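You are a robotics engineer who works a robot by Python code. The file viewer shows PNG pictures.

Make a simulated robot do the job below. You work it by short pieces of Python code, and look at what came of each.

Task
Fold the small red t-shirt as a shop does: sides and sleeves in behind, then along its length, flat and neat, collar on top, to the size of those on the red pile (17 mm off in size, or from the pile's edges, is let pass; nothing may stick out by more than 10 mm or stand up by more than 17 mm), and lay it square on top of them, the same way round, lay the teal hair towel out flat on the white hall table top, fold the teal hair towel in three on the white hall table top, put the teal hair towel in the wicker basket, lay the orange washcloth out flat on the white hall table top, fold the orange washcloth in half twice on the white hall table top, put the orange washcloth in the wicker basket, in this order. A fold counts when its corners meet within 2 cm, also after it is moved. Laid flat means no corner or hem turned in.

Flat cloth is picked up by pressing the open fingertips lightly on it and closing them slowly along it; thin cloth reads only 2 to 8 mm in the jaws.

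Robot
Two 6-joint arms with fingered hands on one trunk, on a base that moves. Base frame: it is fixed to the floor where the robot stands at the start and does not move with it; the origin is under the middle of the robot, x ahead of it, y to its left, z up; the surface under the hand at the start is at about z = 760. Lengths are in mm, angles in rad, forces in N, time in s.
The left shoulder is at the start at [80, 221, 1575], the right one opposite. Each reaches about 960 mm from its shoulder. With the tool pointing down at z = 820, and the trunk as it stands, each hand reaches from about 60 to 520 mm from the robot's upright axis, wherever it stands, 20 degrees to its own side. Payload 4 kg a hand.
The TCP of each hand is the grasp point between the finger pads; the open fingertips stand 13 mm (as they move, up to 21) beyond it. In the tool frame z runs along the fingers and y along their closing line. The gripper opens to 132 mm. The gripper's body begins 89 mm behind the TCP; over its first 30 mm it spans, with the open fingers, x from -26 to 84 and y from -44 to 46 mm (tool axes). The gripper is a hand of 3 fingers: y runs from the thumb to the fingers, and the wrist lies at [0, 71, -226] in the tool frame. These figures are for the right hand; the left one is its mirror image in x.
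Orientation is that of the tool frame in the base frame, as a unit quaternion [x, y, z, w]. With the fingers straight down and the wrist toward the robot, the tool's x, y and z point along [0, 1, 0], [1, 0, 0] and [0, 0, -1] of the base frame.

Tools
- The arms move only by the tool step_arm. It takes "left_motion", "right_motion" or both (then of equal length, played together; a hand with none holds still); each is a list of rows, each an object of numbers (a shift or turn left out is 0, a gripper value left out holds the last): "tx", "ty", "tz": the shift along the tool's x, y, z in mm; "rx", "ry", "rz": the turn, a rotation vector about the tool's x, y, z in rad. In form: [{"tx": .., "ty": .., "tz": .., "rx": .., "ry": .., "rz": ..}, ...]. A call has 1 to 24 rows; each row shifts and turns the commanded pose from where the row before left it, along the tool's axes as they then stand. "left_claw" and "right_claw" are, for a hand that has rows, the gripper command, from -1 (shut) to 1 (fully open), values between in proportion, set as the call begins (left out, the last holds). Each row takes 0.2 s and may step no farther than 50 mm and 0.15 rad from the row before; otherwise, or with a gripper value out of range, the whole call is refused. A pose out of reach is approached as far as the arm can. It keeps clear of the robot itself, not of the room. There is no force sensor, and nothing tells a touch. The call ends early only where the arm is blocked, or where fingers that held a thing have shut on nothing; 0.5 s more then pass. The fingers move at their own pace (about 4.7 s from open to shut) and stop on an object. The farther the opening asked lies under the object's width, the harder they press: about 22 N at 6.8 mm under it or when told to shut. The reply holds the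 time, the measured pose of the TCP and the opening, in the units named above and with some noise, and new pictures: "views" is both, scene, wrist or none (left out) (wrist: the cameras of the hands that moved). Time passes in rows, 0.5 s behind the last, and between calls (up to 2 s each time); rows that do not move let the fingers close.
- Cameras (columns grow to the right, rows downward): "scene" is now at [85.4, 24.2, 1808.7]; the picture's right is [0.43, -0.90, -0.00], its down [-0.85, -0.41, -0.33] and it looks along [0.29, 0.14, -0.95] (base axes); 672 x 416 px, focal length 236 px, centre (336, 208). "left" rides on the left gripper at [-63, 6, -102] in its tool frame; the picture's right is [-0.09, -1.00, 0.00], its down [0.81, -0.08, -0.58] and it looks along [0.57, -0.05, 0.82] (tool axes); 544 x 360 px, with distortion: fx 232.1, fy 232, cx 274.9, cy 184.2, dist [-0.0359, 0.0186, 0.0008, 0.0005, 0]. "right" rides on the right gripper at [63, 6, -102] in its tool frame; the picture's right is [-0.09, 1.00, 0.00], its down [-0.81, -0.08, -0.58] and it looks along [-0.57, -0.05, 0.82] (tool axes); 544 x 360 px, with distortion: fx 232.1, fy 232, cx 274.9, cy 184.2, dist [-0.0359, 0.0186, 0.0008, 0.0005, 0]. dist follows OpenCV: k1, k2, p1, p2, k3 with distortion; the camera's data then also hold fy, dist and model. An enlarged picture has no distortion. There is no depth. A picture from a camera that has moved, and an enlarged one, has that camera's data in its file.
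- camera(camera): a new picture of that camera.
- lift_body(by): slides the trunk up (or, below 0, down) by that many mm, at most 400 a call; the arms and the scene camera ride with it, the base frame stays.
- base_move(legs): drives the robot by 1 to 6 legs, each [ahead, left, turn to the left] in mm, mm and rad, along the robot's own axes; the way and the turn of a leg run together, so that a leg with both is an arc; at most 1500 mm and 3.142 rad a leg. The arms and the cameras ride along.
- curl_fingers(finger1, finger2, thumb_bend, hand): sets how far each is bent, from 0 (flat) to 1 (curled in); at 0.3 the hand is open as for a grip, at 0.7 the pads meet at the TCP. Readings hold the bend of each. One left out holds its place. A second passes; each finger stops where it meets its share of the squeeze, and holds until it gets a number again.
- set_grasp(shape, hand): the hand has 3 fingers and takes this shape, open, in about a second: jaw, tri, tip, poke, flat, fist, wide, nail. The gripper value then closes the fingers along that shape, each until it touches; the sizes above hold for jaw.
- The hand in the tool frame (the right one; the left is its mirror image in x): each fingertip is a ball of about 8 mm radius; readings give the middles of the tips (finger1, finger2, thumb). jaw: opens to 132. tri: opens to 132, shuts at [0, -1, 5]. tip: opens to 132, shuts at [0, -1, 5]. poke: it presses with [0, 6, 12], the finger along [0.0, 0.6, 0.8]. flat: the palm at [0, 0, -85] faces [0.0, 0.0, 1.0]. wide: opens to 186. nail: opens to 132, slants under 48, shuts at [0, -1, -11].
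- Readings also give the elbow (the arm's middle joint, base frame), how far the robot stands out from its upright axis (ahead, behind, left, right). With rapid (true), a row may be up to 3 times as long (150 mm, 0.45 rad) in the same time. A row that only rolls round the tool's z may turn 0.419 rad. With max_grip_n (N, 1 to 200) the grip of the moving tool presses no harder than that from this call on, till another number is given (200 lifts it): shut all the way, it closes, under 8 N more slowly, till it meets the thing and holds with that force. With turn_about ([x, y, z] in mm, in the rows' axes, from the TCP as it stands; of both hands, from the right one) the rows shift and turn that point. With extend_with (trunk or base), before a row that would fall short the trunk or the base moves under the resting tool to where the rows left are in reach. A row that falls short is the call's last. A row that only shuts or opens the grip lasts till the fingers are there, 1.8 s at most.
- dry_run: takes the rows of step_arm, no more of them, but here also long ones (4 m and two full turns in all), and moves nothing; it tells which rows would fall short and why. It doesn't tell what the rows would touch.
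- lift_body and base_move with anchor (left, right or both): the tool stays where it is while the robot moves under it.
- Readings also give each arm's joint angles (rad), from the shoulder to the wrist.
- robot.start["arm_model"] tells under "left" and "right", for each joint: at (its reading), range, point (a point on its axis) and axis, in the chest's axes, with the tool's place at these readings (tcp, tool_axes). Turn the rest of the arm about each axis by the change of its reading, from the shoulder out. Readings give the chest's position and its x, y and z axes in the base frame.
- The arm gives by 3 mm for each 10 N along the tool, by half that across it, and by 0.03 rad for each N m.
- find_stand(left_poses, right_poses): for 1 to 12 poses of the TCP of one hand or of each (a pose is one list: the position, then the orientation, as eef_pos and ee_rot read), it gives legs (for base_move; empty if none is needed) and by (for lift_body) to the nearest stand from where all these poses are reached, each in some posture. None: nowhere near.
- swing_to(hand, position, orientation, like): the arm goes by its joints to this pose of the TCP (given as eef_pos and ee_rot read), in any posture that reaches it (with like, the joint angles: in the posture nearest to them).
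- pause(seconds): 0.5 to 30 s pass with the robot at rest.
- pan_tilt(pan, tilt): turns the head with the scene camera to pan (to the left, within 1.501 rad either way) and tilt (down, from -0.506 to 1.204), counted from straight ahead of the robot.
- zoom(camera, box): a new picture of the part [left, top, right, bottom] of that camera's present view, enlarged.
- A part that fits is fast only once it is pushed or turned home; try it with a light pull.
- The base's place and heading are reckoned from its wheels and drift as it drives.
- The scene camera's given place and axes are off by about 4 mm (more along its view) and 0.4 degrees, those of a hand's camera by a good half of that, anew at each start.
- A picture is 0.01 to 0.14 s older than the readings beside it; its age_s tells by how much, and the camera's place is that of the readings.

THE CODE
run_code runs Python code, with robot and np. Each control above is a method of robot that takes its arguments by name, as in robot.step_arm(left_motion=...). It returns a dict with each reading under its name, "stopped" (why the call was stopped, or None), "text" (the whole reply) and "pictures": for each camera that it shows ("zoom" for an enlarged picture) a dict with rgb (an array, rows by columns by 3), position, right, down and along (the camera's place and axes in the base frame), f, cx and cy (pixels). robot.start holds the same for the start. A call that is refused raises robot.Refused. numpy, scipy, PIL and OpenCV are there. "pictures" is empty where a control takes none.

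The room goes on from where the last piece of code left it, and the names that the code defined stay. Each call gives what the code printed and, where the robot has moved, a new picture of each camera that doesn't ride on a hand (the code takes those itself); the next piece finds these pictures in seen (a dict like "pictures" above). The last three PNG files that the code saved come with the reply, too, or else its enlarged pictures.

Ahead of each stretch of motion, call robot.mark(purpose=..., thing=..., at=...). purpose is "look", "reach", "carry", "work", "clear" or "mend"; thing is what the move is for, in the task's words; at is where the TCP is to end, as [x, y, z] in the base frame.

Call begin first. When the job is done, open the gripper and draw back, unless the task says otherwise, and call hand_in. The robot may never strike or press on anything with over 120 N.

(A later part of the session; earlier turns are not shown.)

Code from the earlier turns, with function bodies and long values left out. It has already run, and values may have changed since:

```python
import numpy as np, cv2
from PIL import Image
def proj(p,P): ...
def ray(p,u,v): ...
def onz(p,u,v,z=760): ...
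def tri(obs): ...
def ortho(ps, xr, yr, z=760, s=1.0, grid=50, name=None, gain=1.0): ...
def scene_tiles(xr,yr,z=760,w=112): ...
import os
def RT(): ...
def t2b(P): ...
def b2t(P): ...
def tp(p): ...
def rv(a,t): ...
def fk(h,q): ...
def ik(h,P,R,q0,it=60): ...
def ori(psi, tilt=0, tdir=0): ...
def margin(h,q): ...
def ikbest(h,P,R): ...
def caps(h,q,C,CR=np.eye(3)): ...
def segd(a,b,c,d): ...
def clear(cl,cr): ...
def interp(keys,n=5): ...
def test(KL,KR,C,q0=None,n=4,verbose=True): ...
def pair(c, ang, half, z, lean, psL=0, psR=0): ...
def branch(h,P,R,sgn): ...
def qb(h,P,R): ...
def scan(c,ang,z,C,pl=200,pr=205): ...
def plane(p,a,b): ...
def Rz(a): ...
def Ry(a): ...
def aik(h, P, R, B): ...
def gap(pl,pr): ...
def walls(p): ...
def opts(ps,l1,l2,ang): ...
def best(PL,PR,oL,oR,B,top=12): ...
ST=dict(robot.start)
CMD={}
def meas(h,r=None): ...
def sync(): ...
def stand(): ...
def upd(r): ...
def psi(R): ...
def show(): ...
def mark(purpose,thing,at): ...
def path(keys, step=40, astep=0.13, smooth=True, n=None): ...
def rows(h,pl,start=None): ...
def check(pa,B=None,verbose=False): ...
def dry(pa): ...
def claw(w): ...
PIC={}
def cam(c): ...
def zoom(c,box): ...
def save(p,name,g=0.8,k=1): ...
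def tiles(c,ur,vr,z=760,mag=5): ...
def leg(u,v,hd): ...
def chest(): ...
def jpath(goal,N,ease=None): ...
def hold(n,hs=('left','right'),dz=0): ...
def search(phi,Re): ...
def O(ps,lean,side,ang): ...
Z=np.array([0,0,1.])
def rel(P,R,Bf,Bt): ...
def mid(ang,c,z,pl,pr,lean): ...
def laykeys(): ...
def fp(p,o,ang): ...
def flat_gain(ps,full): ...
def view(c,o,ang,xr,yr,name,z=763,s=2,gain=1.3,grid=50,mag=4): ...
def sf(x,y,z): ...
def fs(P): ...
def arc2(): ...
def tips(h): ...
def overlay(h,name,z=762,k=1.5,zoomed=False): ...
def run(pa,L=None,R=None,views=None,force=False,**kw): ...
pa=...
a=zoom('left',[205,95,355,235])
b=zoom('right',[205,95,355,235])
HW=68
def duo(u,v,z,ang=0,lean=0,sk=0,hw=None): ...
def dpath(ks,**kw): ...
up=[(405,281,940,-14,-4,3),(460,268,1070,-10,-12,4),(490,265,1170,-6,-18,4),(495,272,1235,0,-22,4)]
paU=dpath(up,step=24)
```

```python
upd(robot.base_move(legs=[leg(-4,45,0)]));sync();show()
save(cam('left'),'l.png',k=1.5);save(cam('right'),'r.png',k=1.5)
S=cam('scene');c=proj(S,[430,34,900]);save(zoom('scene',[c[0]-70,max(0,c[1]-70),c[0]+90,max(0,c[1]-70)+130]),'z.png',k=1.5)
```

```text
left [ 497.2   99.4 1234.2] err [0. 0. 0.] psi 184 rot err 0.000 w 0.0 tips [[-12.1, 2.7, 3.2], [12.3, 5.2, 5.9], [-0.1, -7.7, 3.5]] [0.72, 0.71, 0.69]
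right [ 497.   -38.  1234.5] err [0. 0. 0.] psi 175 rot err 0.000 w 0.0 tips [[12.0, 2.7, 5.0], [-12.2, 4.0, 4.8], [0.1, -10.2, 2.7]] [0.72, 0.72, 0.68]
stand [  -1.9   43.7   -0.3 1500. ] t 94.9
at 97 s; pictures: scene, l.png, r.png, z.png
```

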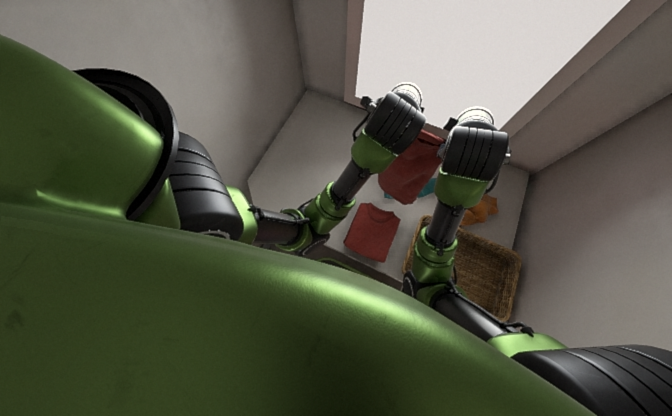

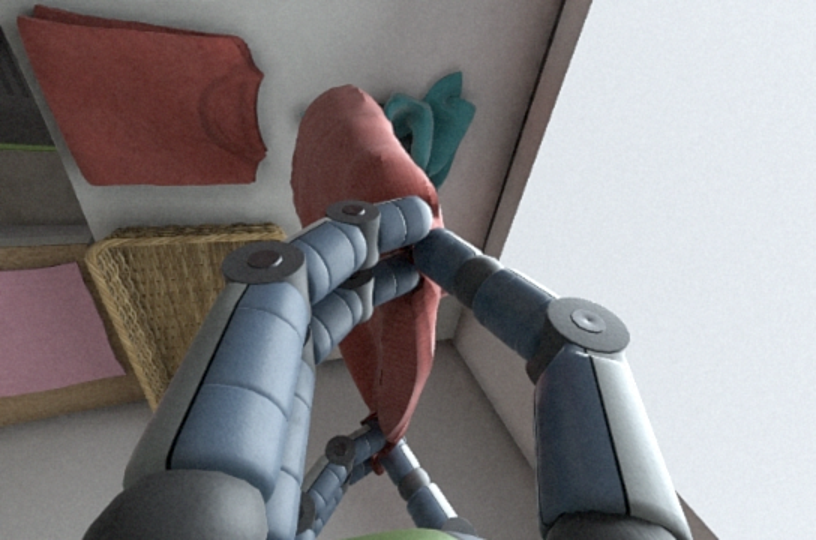

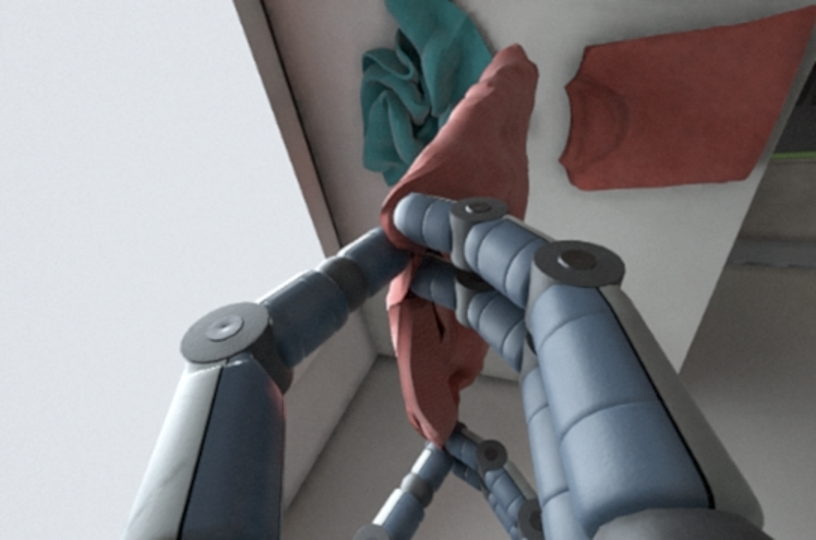

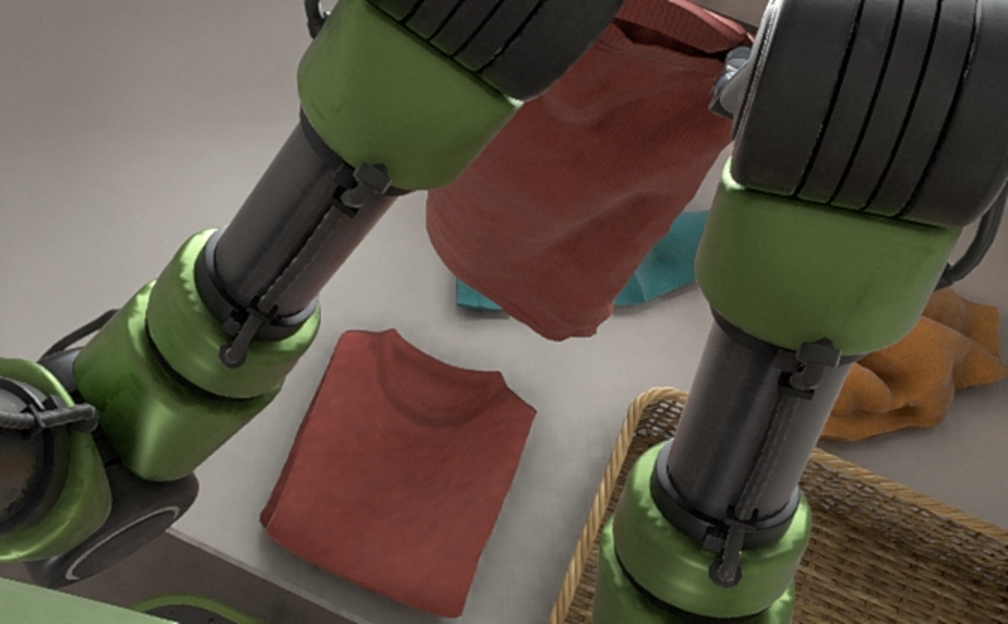

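```python
def vp(p):
    # look along +u: new x=z, y=v, z=-u
    M=np.array([[0,0,1],[0,1,0],[-1,0,0.]]);q=dict(p)
    for k in('position','right','down','along'):q[k]=M@np.array(p[k])
    return q
S=cam('scene');ps=[zoom('scene',[360,y,472,y+69]) for y in(100,150)]
ortho([vp(p) for p in flat_gain(ps,S)],(760,1280),(-130,200),z=-490,s=1.8,name='v.png',gain=1.6)
a=zoom('left',[170,40,320,190]);b=zoom('right',[240,15,390,165]);save(np.concatenate([a['rgb'],b['rgb']],1),'z.png',g=0.7,k=1.3)
O0=np.array([0.,0.])
ims=[]
for c in('left','right','scene'):
    view(c,O0,0,(220,500),(-80,150),'t.png',z=792,s=2,grid=20);ims.append(np.array(Image.open('t.png')))
Image.fromarray(np.concatenate(ims,1)).save('p.png');os.remove('t.png')
```

```text
at 97 s; pictures: v.png, z.png, p.png
```

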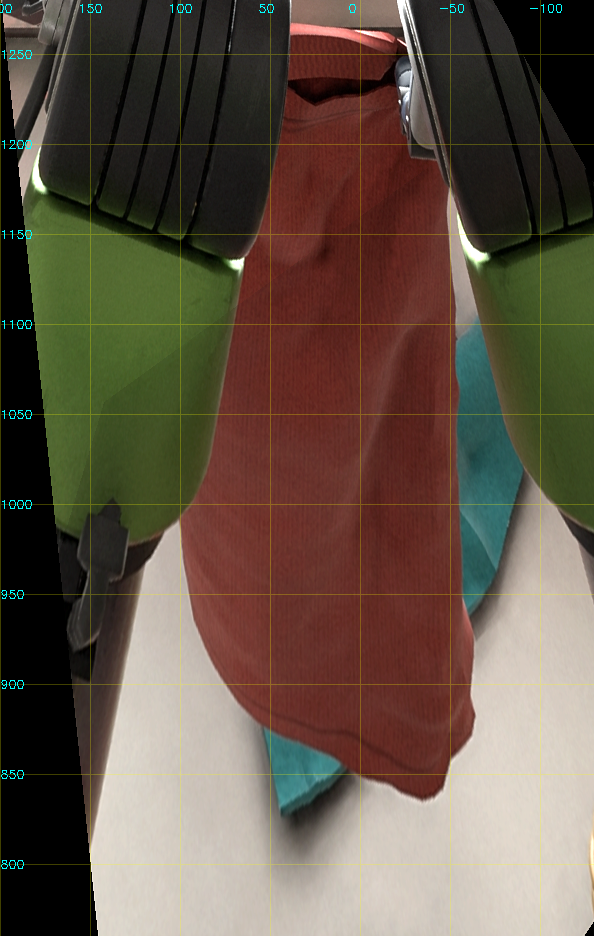

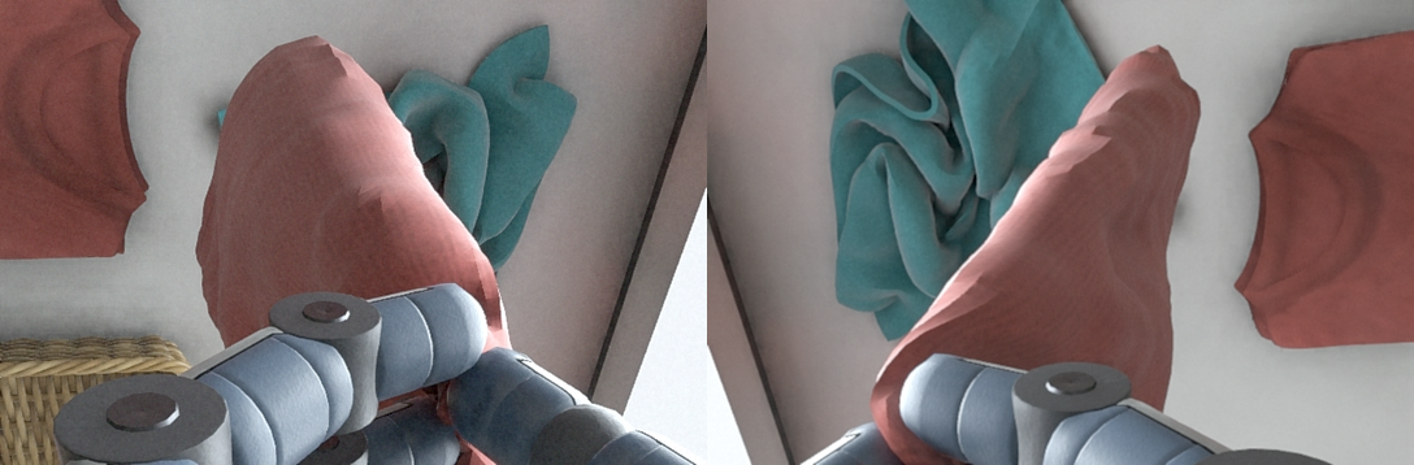

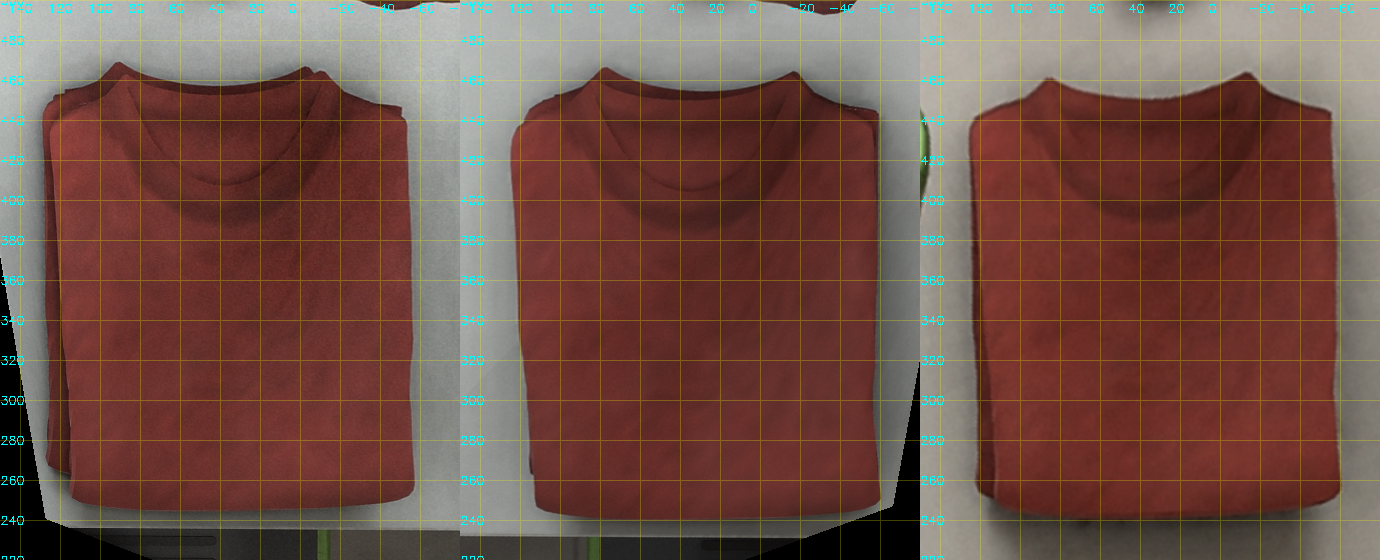

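```python
mark('carry','small red t-shirt',[380,105,1120])
pa=dpath([(492,30,1198,0,-18,4),(462,35,1174,0,-13,4),(385,40,1120,0,-2,3)],step=16);check(pa)
run(pa,views='wrist');show()
def three(xr,yr,z=800,s=2,name='p.png',cams=('left','right','scene'),grid=20,o=O0,ang=0,gain=1.3):
    ims=[]
    for c in cams:
        view(c,o,ang,xr,yr,'/tmp/t.png',z=z,s=s,grid=grid,gain=gain);ims.append(np.array(Image.open('/tmp/t.png')))
    Image.fromarray(np.concatenate(ims,1)).save(name)
save(PIC['left'],'l.png',k=1.5);save(PIC['right'],'r.png',k=1.5);three((220,540),(-85,150))
```

```text
rows 11 margin L 0.12@10 R 0.12@10 gap 26@1 wall 336@10 jump 0.03 0.03
left [ 384.1  107.  1120.8] err [-0.9 -1.   0.8] psi 183 rot err 0.006 w 0.0 tips [[-12.1, 2.7, 3.2], [12.3, 5.2, 5.9], [-0.1, -7.7, 3.5]] [0.72, 0.71, 0.69]
right [ 383.9  -28.7 1120.5] err [-1.1 -0.7  0.5] psi 177 rot err 0.002 w 0.0 tips [[12.0, 2.7, 5.0], [-12.2, 4.0, 4.8], [0.1, -10.2, 2.7]] [0.72, 0.72, 0.68]
stand [  -1.9   43.7   -0.3 1500. ] t 100.2
at 100 s; pictures: scene, r.png, t.png, p.png
```

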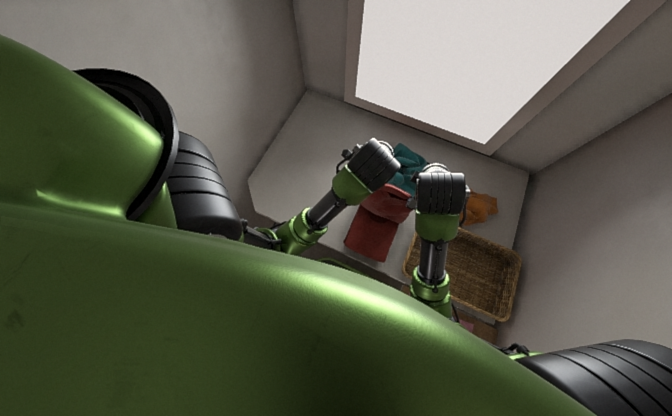

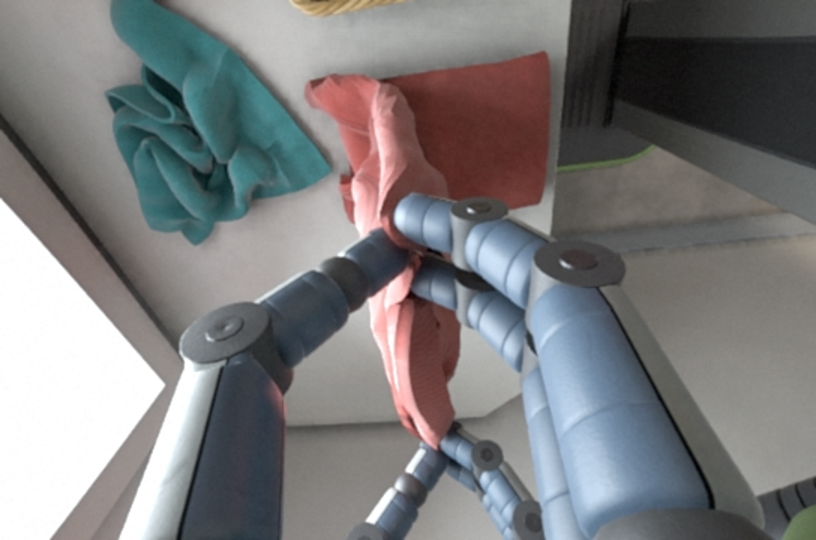

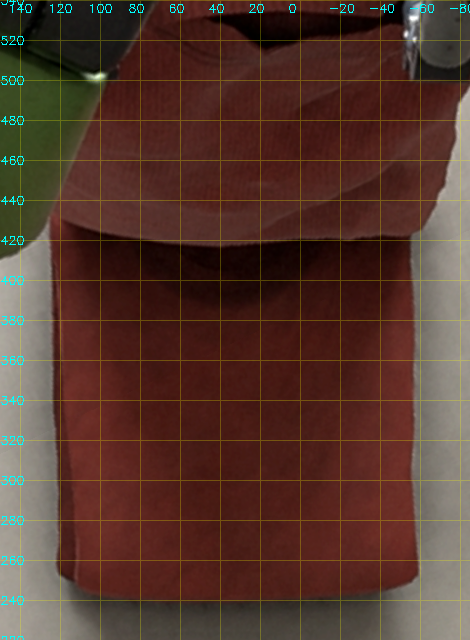

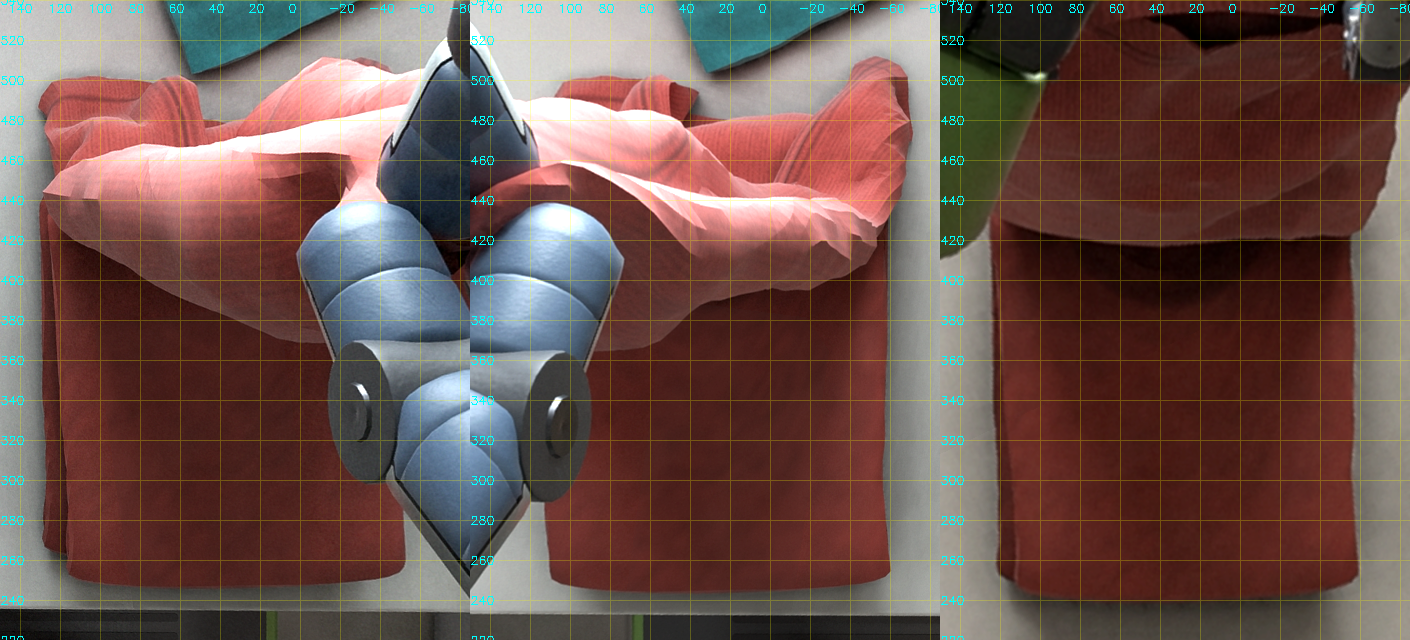

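```python
def three(xr,yr,z=800,s=2,name='p.png',cams=('left','right','scene'),grid=20,o=O0,ang=0,gain=1.3):
    ims=[]
    for c in cams:
        view(c,o,ang,xr,yr,'t.bmp',z=z,s=s,grid=grid,gain=gain);ims.append(np.array(Image.open('t.bmp')))
    Image.fromarray(np.concatenate(ims,1)).save(name)
pa=dpath([(320,36,1068,0,8,2),(258,33,1015,0,16,2)],step=15);check(pa)
run(pa,views='wrist');show()
save(PIC['left'],'l.png',k=1.5);save(PIC['right'],'r.png',k=1.5);three((220,540),(-85,150))
```

```text
rows 11 margin L 0.13@0 R 0.12@0 gap 29@0 wall 271@10 jump 0.03 0.03
left [ 257.1   99.9 1015.9] err [-0.9 -1.1  0.9] psi 182 rot err 0.002 w 0.0 tips [[-12.1, 2.7, 3.2], [12.3, 5.2, 5.9], [-0.1, -7.7, 3.5]] [0.72, 0.71, 0.69]
right [ 256.6  -36.  1015.5] err [-1.4 -1.   0.5] psi 178 rot err 0.004 w 0.0 tips [[12.0, 2.7, 5.0], [-12.2, 4.0, 4.8], [0.1, -10.2, 2.7]] [0.72, 0.72, 0.68]
stand [  -1.9   43.7   -0.3 1500. ] t 103.8
at 104 s; pictures: scene, l.png, r.png, p.png
```

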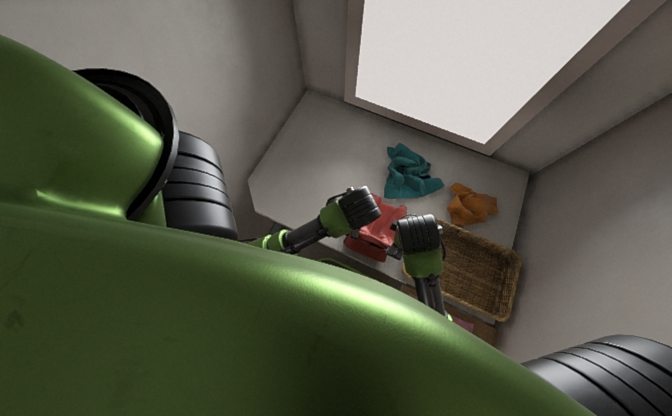

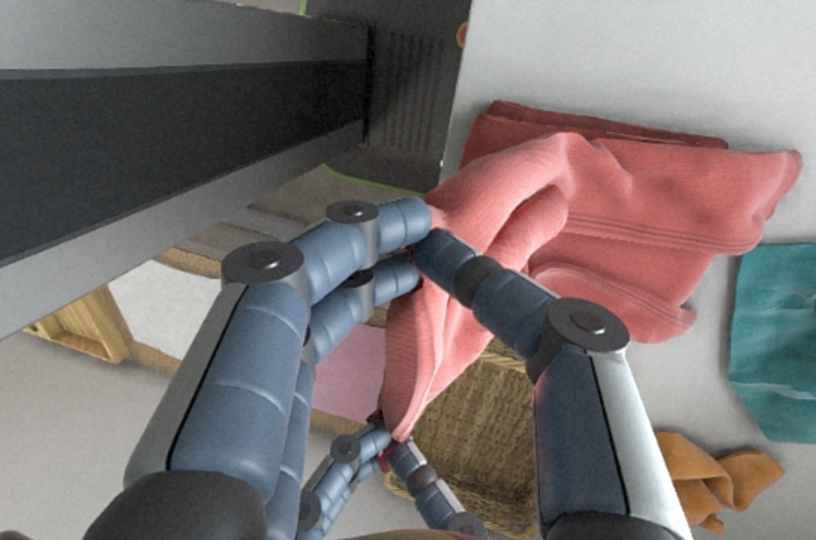

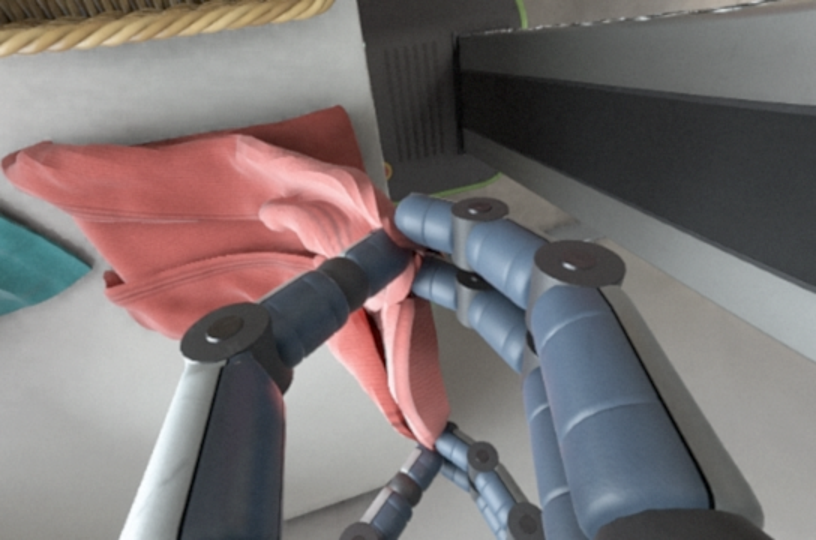

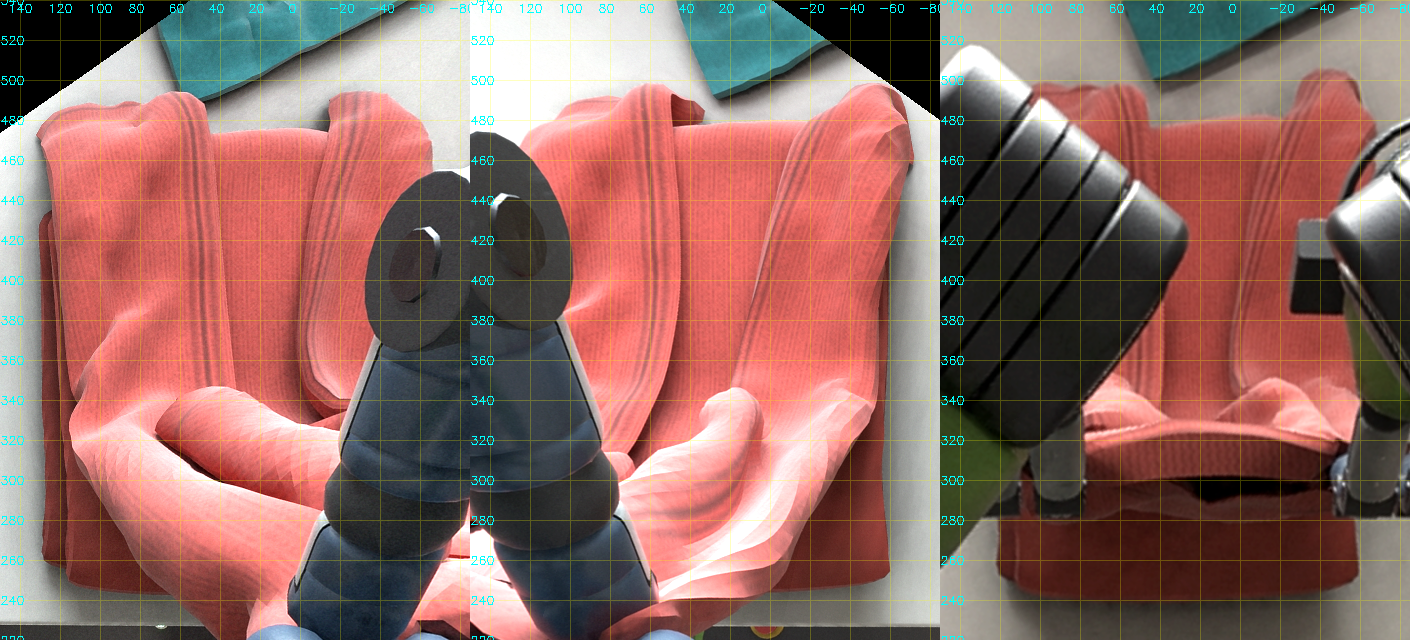

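```python
pa=dpath([(238,33,1058,0,16,2)],step=10);check(pa)
run(pa,views='wrist');show()
save(PIC['left'],'l.png',k=1.5);save(PIC['right'],'r.png',k=1.5);three((220,540),(-85,150),z=795)
```

```text
rows 5 margin L 0.08@4 R 0.05@4 gap 31@0 wall 270@1 jump 0.03 0.03
left [ 237.7   99.9 1059. ] err [-0.3 -1.1  1. ] psi 182 rot err 0.002 w 0.0 tips [[-12.1, 2.7, 3.2], [12.3, 5.2, 5.9], [-0.1, -7.7, 3.5]] [0.72, 0.71, 0.69]
right [ 236.8  -35.7 1058.5] err [-1.2 -0.7  0.5] psi 178 rot err 0.005 w 0.0 tips [[12.0, 2.7, 5.0], [-12.2, 4.0, 4.8], [0.1, -10.2, 2.7]] [0.72, 0.72, 0.68]
stand [  -1.9   43.7   -0.3 1500. ] t 106.1
at 110 s; pictures: scene, l.png, r.png, p.png
```

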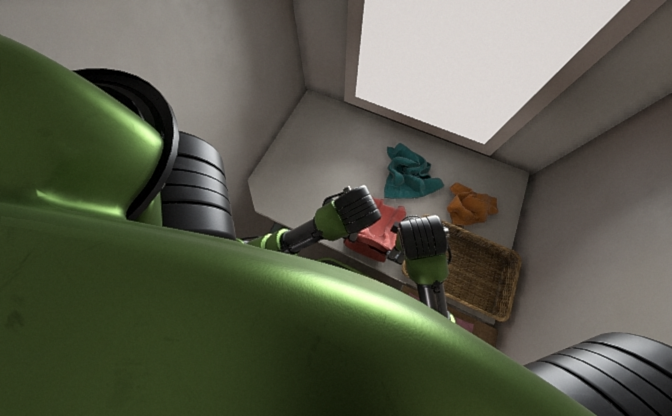

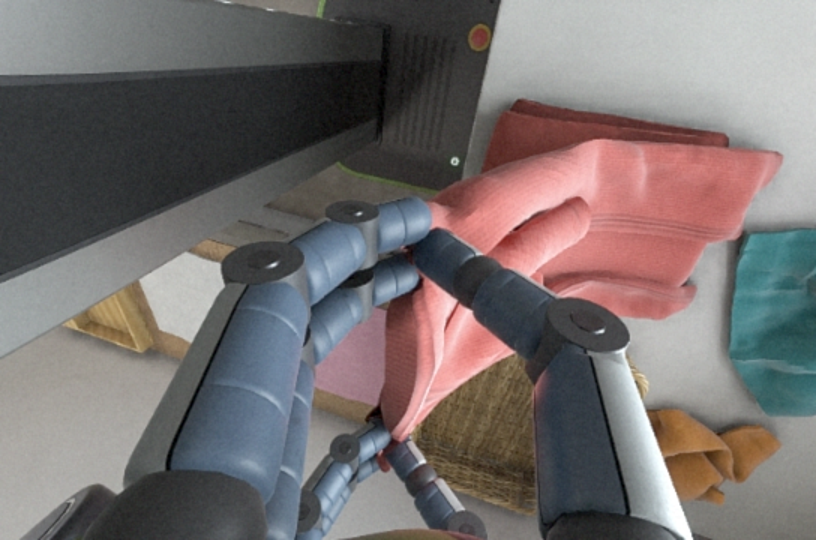

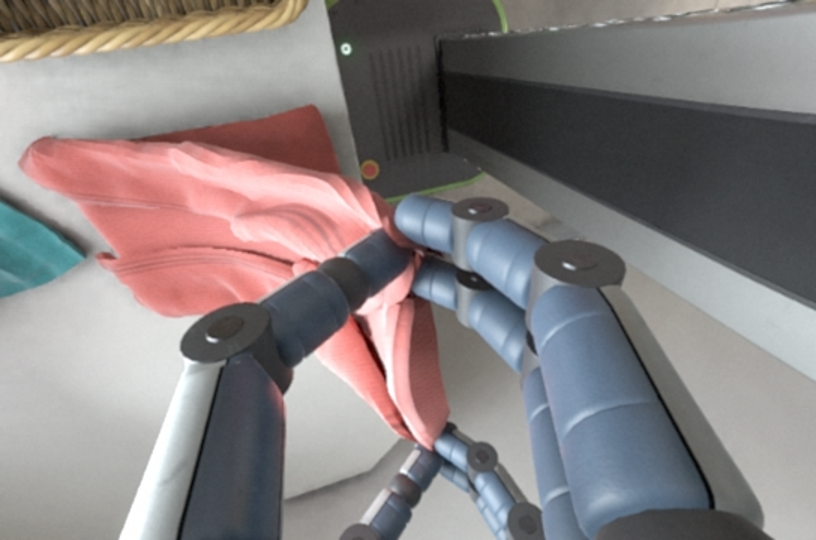

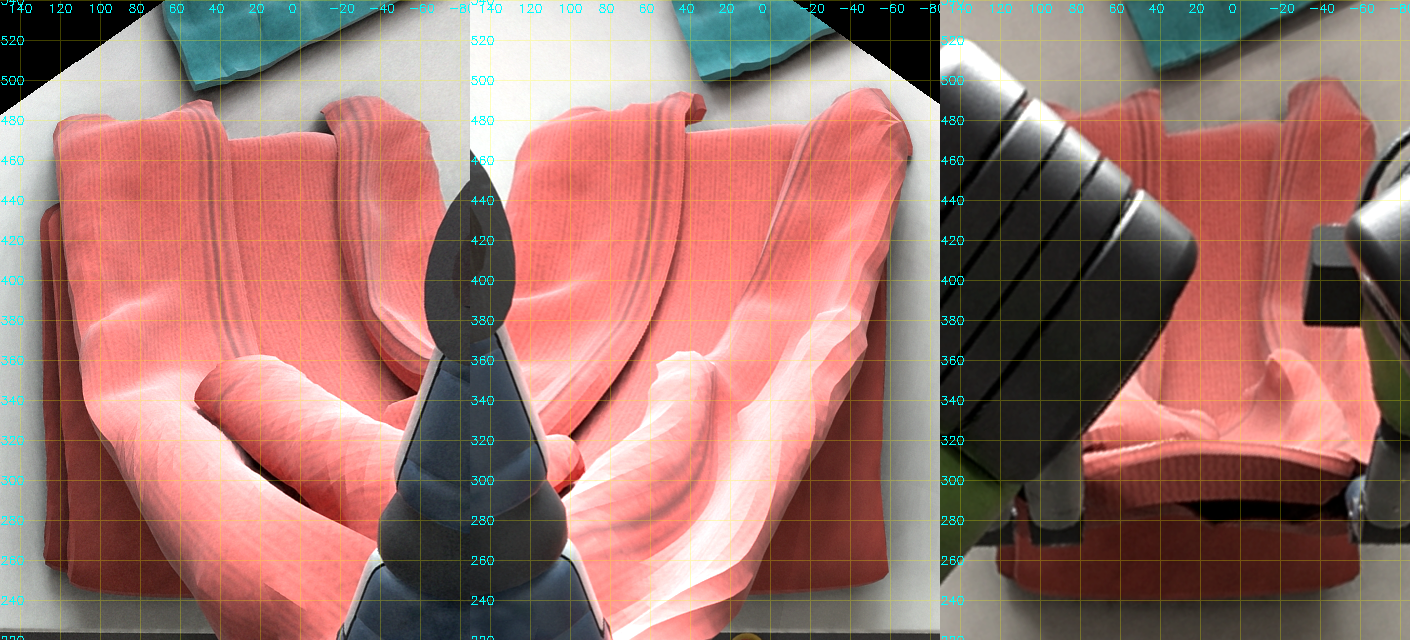

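```python
pa=dpath([(222,34,1072,0,23,2)],step=6);check(pa)
run(pa,views='wrist');show()
save(PIC['left'],'l.png',k=1.5);save(PIC['right'],'r.png',k=1.5);three((220,540),(-85,150),z=795)
```

```text
rows 4 margin L -0.00@3 R 0.02@3 gap 31@2 wall 275@0 jump 0.03 0.04
left [ 222.   101.6 1070.5] err [-0.  -0.4 -1.5] psi 182 rot err 0.006 w 0.0 tips [[-12.1, 2.7, 3.2], [12.3, 5.2, 5.9], [-0.1, -7.7, 3.5]] [0.72, 0.71, 0.69]
right [ 222.2  -34.6 1072.3] err [ 0.2 -0.6  0.3] psi 178 rot err 0.003 w 0.0 tips [[12.0, 2.7, 5.0], [-12.2, 4.0, 4.8], [0.1, -10.2, 2.7]] [0.72, 0.72, 0.68]
stand [  -1.9   43.7   -0.3 1500. ] t 111.9
at 113 s; pictures: scene, l.png, r.png, p.png
```

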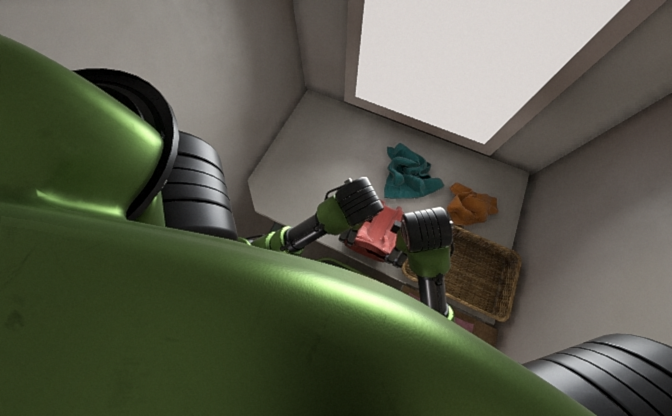

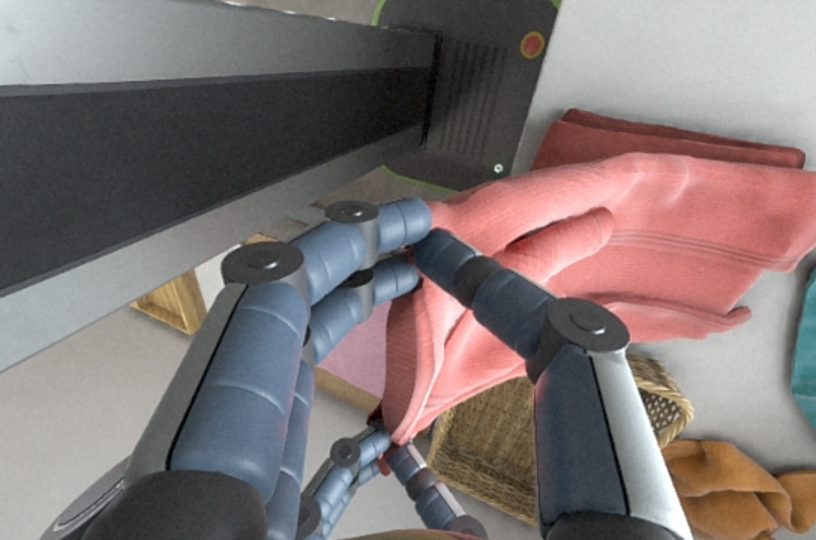

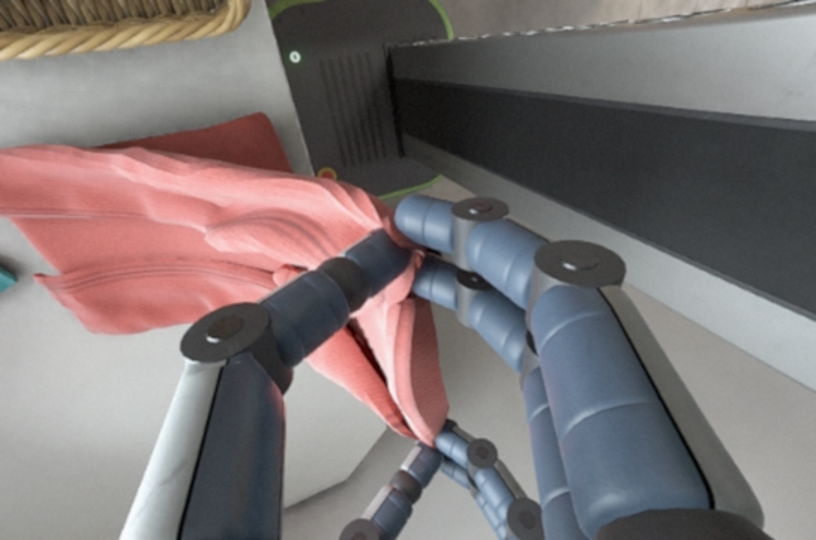

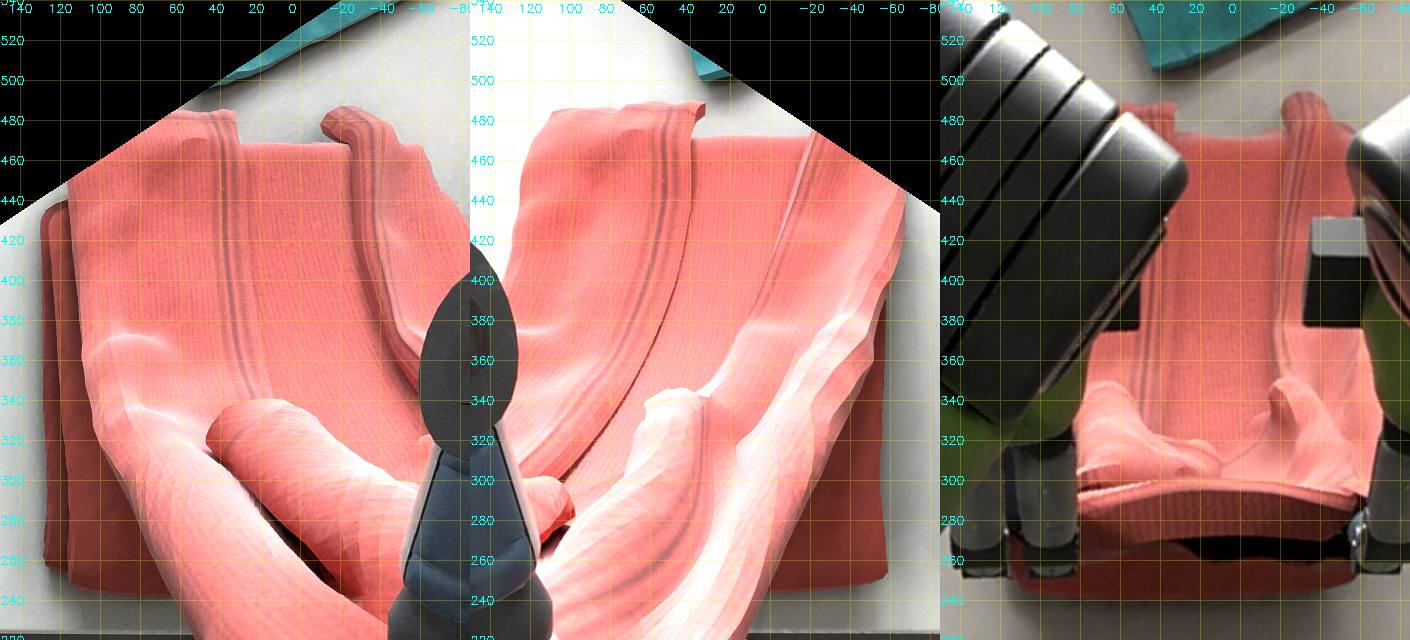

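```python
save(zoom('left',[270,80,544,270]),'l.png',k=1.9,g=1.2);save(zoom('right',[0,70,300,290]),'r.png',k=1.9,g=1.2)
S=cam('scene');c=proj(S,[330,34,900]);save(zoom('scene',[c[0]-56,c[1]-40,c[0]+56,c[1]+35]),'z.png',k=1.5,g=1)
```

```text
at 113 s; pictures: l.png, r.png, z.png
```

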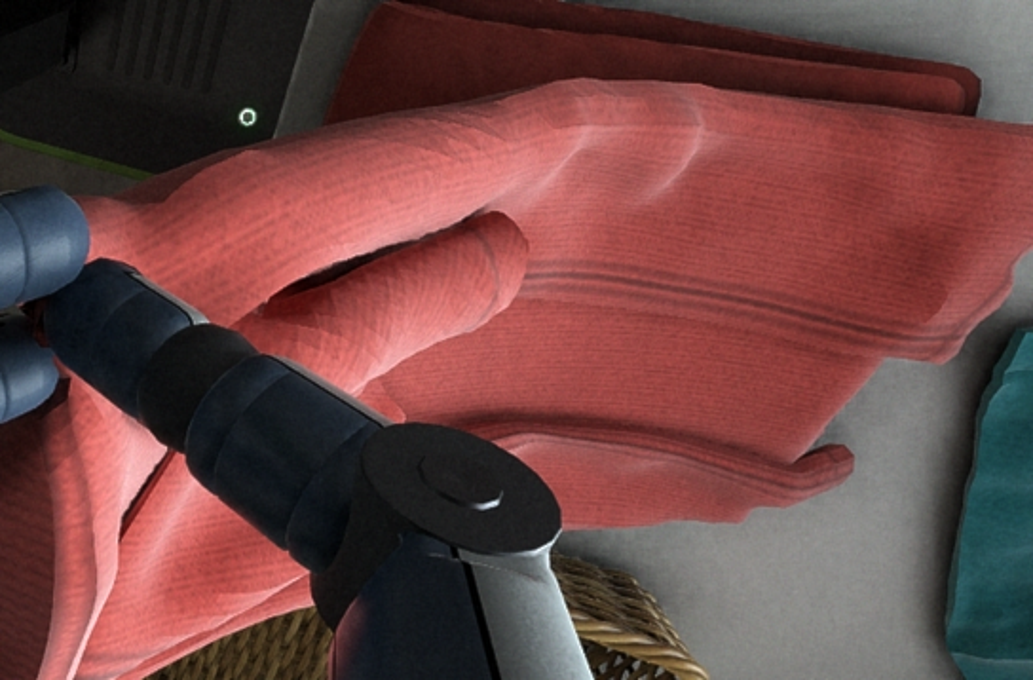

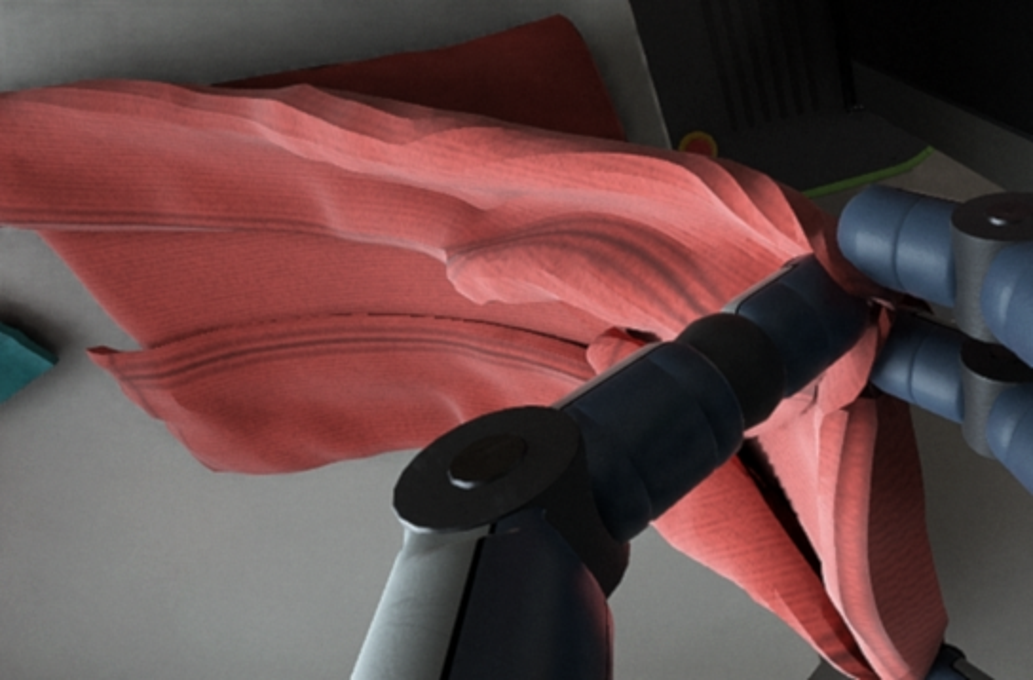

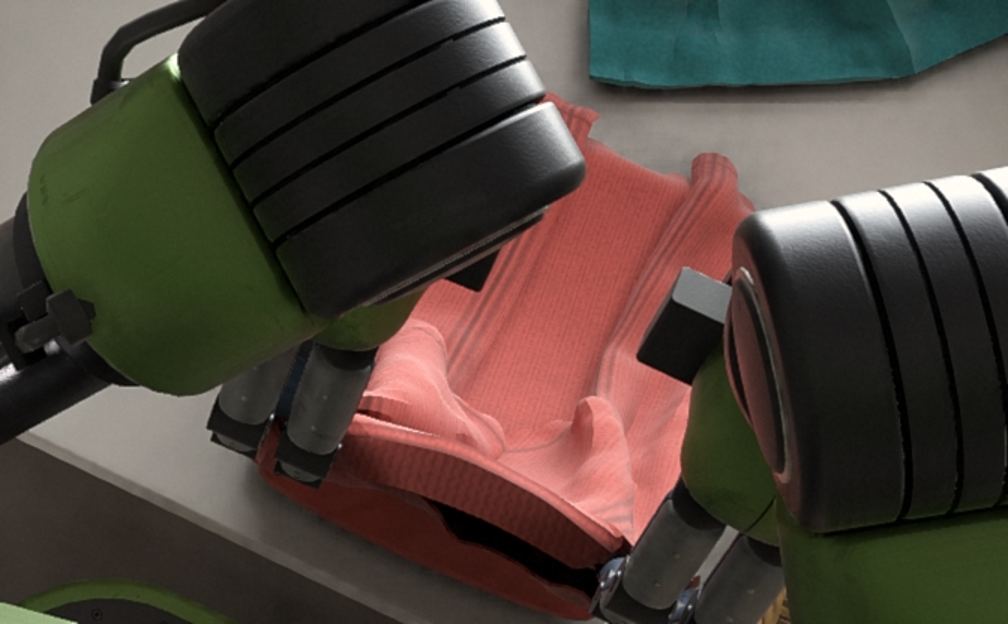

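```python
def lift(by,**kw):
    z0=ST['chest position'][2];upd(robot.lift_body(by=by,**kw));dz=ST['chest position'][2]-z0
    for h in CMD:
        if kw.get('anchor') not in(h,'both'): CMD[h]=(CMD[h][0]+dz*Z,CMD[h][1])
lift(20);show()
save(cam('left'),'l.png',k=1.5);save(cam('right'),'r.png',k=1.5);three((220,540),(-85,150),z=795,gain=1.0)
```

```text
left [ 222.   101.4 1090.8] err [ 0.  -0.6 -0.9] psi 182 rot err 0.009 w 0.0 tips [[-12.1, 2.7, 3.2], [12.3, 5.2, 5.9], [-0.1, -7.7, 3.5]] [0.72, 0.71, 0.69]
right [ 221.7  -34.5 1092.4] err [-0.3 -0.5  0.7] psi 178 rot err 0.003 w 0.0 tips [[12.0, 2.7, 5.0], [-12.2, 4.0, 4.8], [0.1, -10.2, 2.7]] [0.72, 0.72, 0.68]
stand [  -1.9   43.7   -0.3 1519.7] t 113.7
at 114 s; pictures: scene, l.png, r.png, p.png
```

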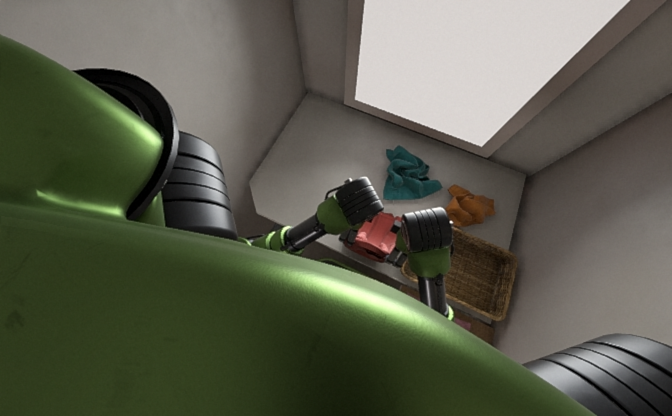

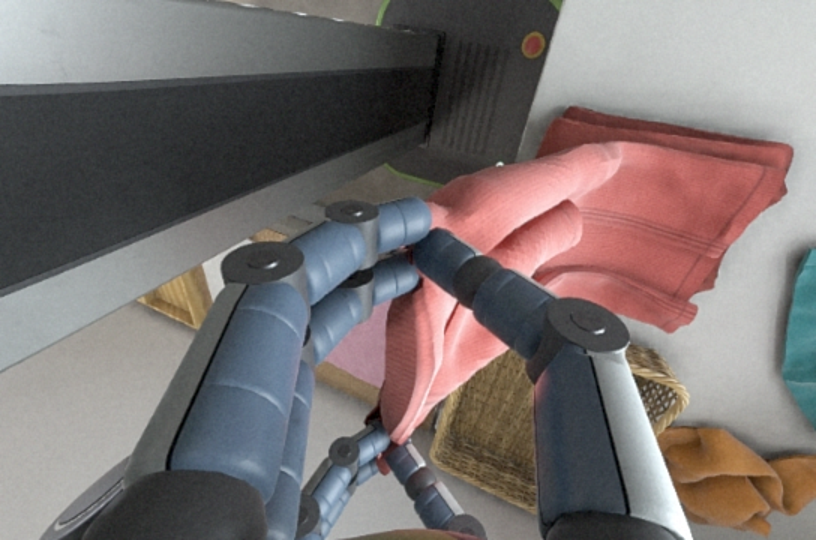

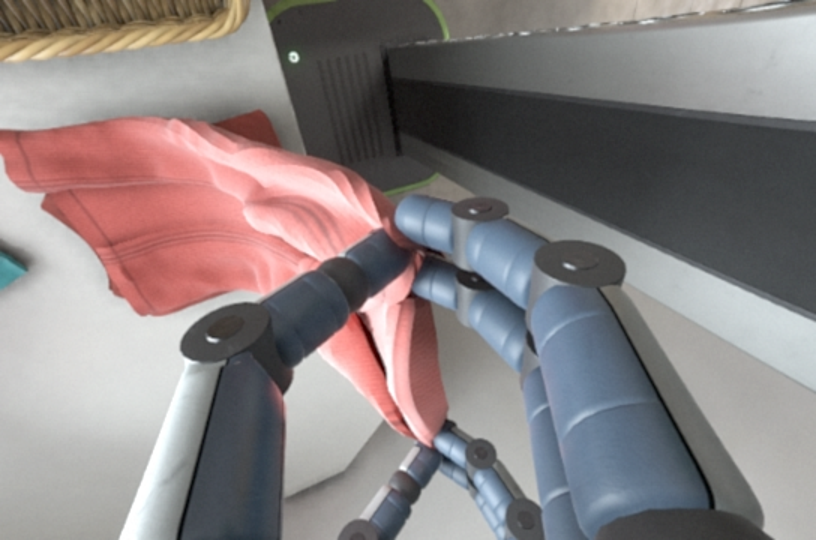

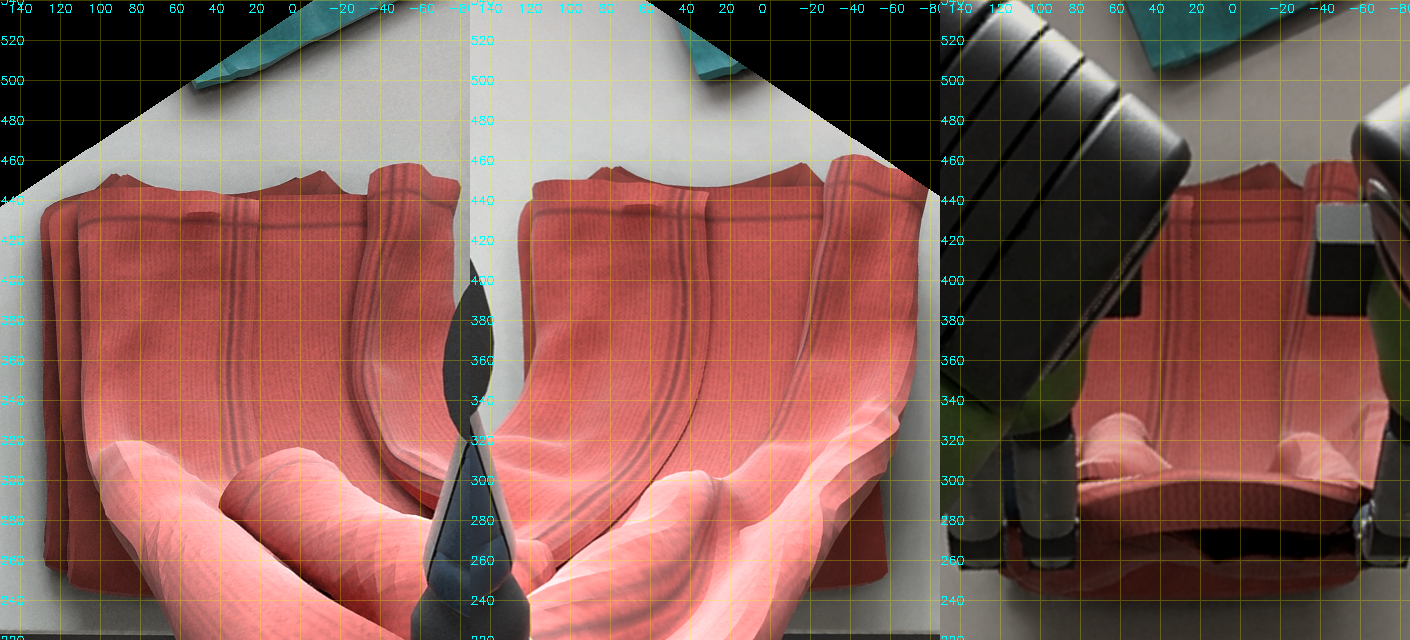

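```python
mark('mend','small red t-shirt',[385,120,1165])
pa=dpath([(300,38,1120,0,12,3),(385,54,1168,0,-4,3)],step=15);check(pa)
run(pa,views='wrist');show()
save(PIC['left'],'l.png',k=1.5);save(PIC['right'],'r.png',k=1.5);three((300,540),(-85,150),z=798,gain=1.0)
```

```text
rows 13 margin L 0.01@0 R 0.02@0 gap 29@6 wall 292@0 jump 0.03 0.02
left [ 385.2  122.  1167.5] err [ 0.2 -0.  -0.5] psi 183 rot err 0.005 w 0.0 tips [[-12.1, 2.7, 3.2], [12.3, 5.2, 5.9], [-0.1, -7.7, 3.5]] [0.72, 0.71, 0.69]
right [ 385.2  -14.7 1168.4] err [ 0.2 -0.7  0.4] psi 177 rot err 0.003 w 0.0 tips [[12.0, 2.7, 5.0], [-12.2, 4.0, 4.8], [0.1, -10.2, 2.7]] [0.72, 0.72, 0.68]
stand [  -1.9   43.7   -0.3 1519.7] t 117.7
at 118 s; pictures: scene, l.png, r.png, p.png
```

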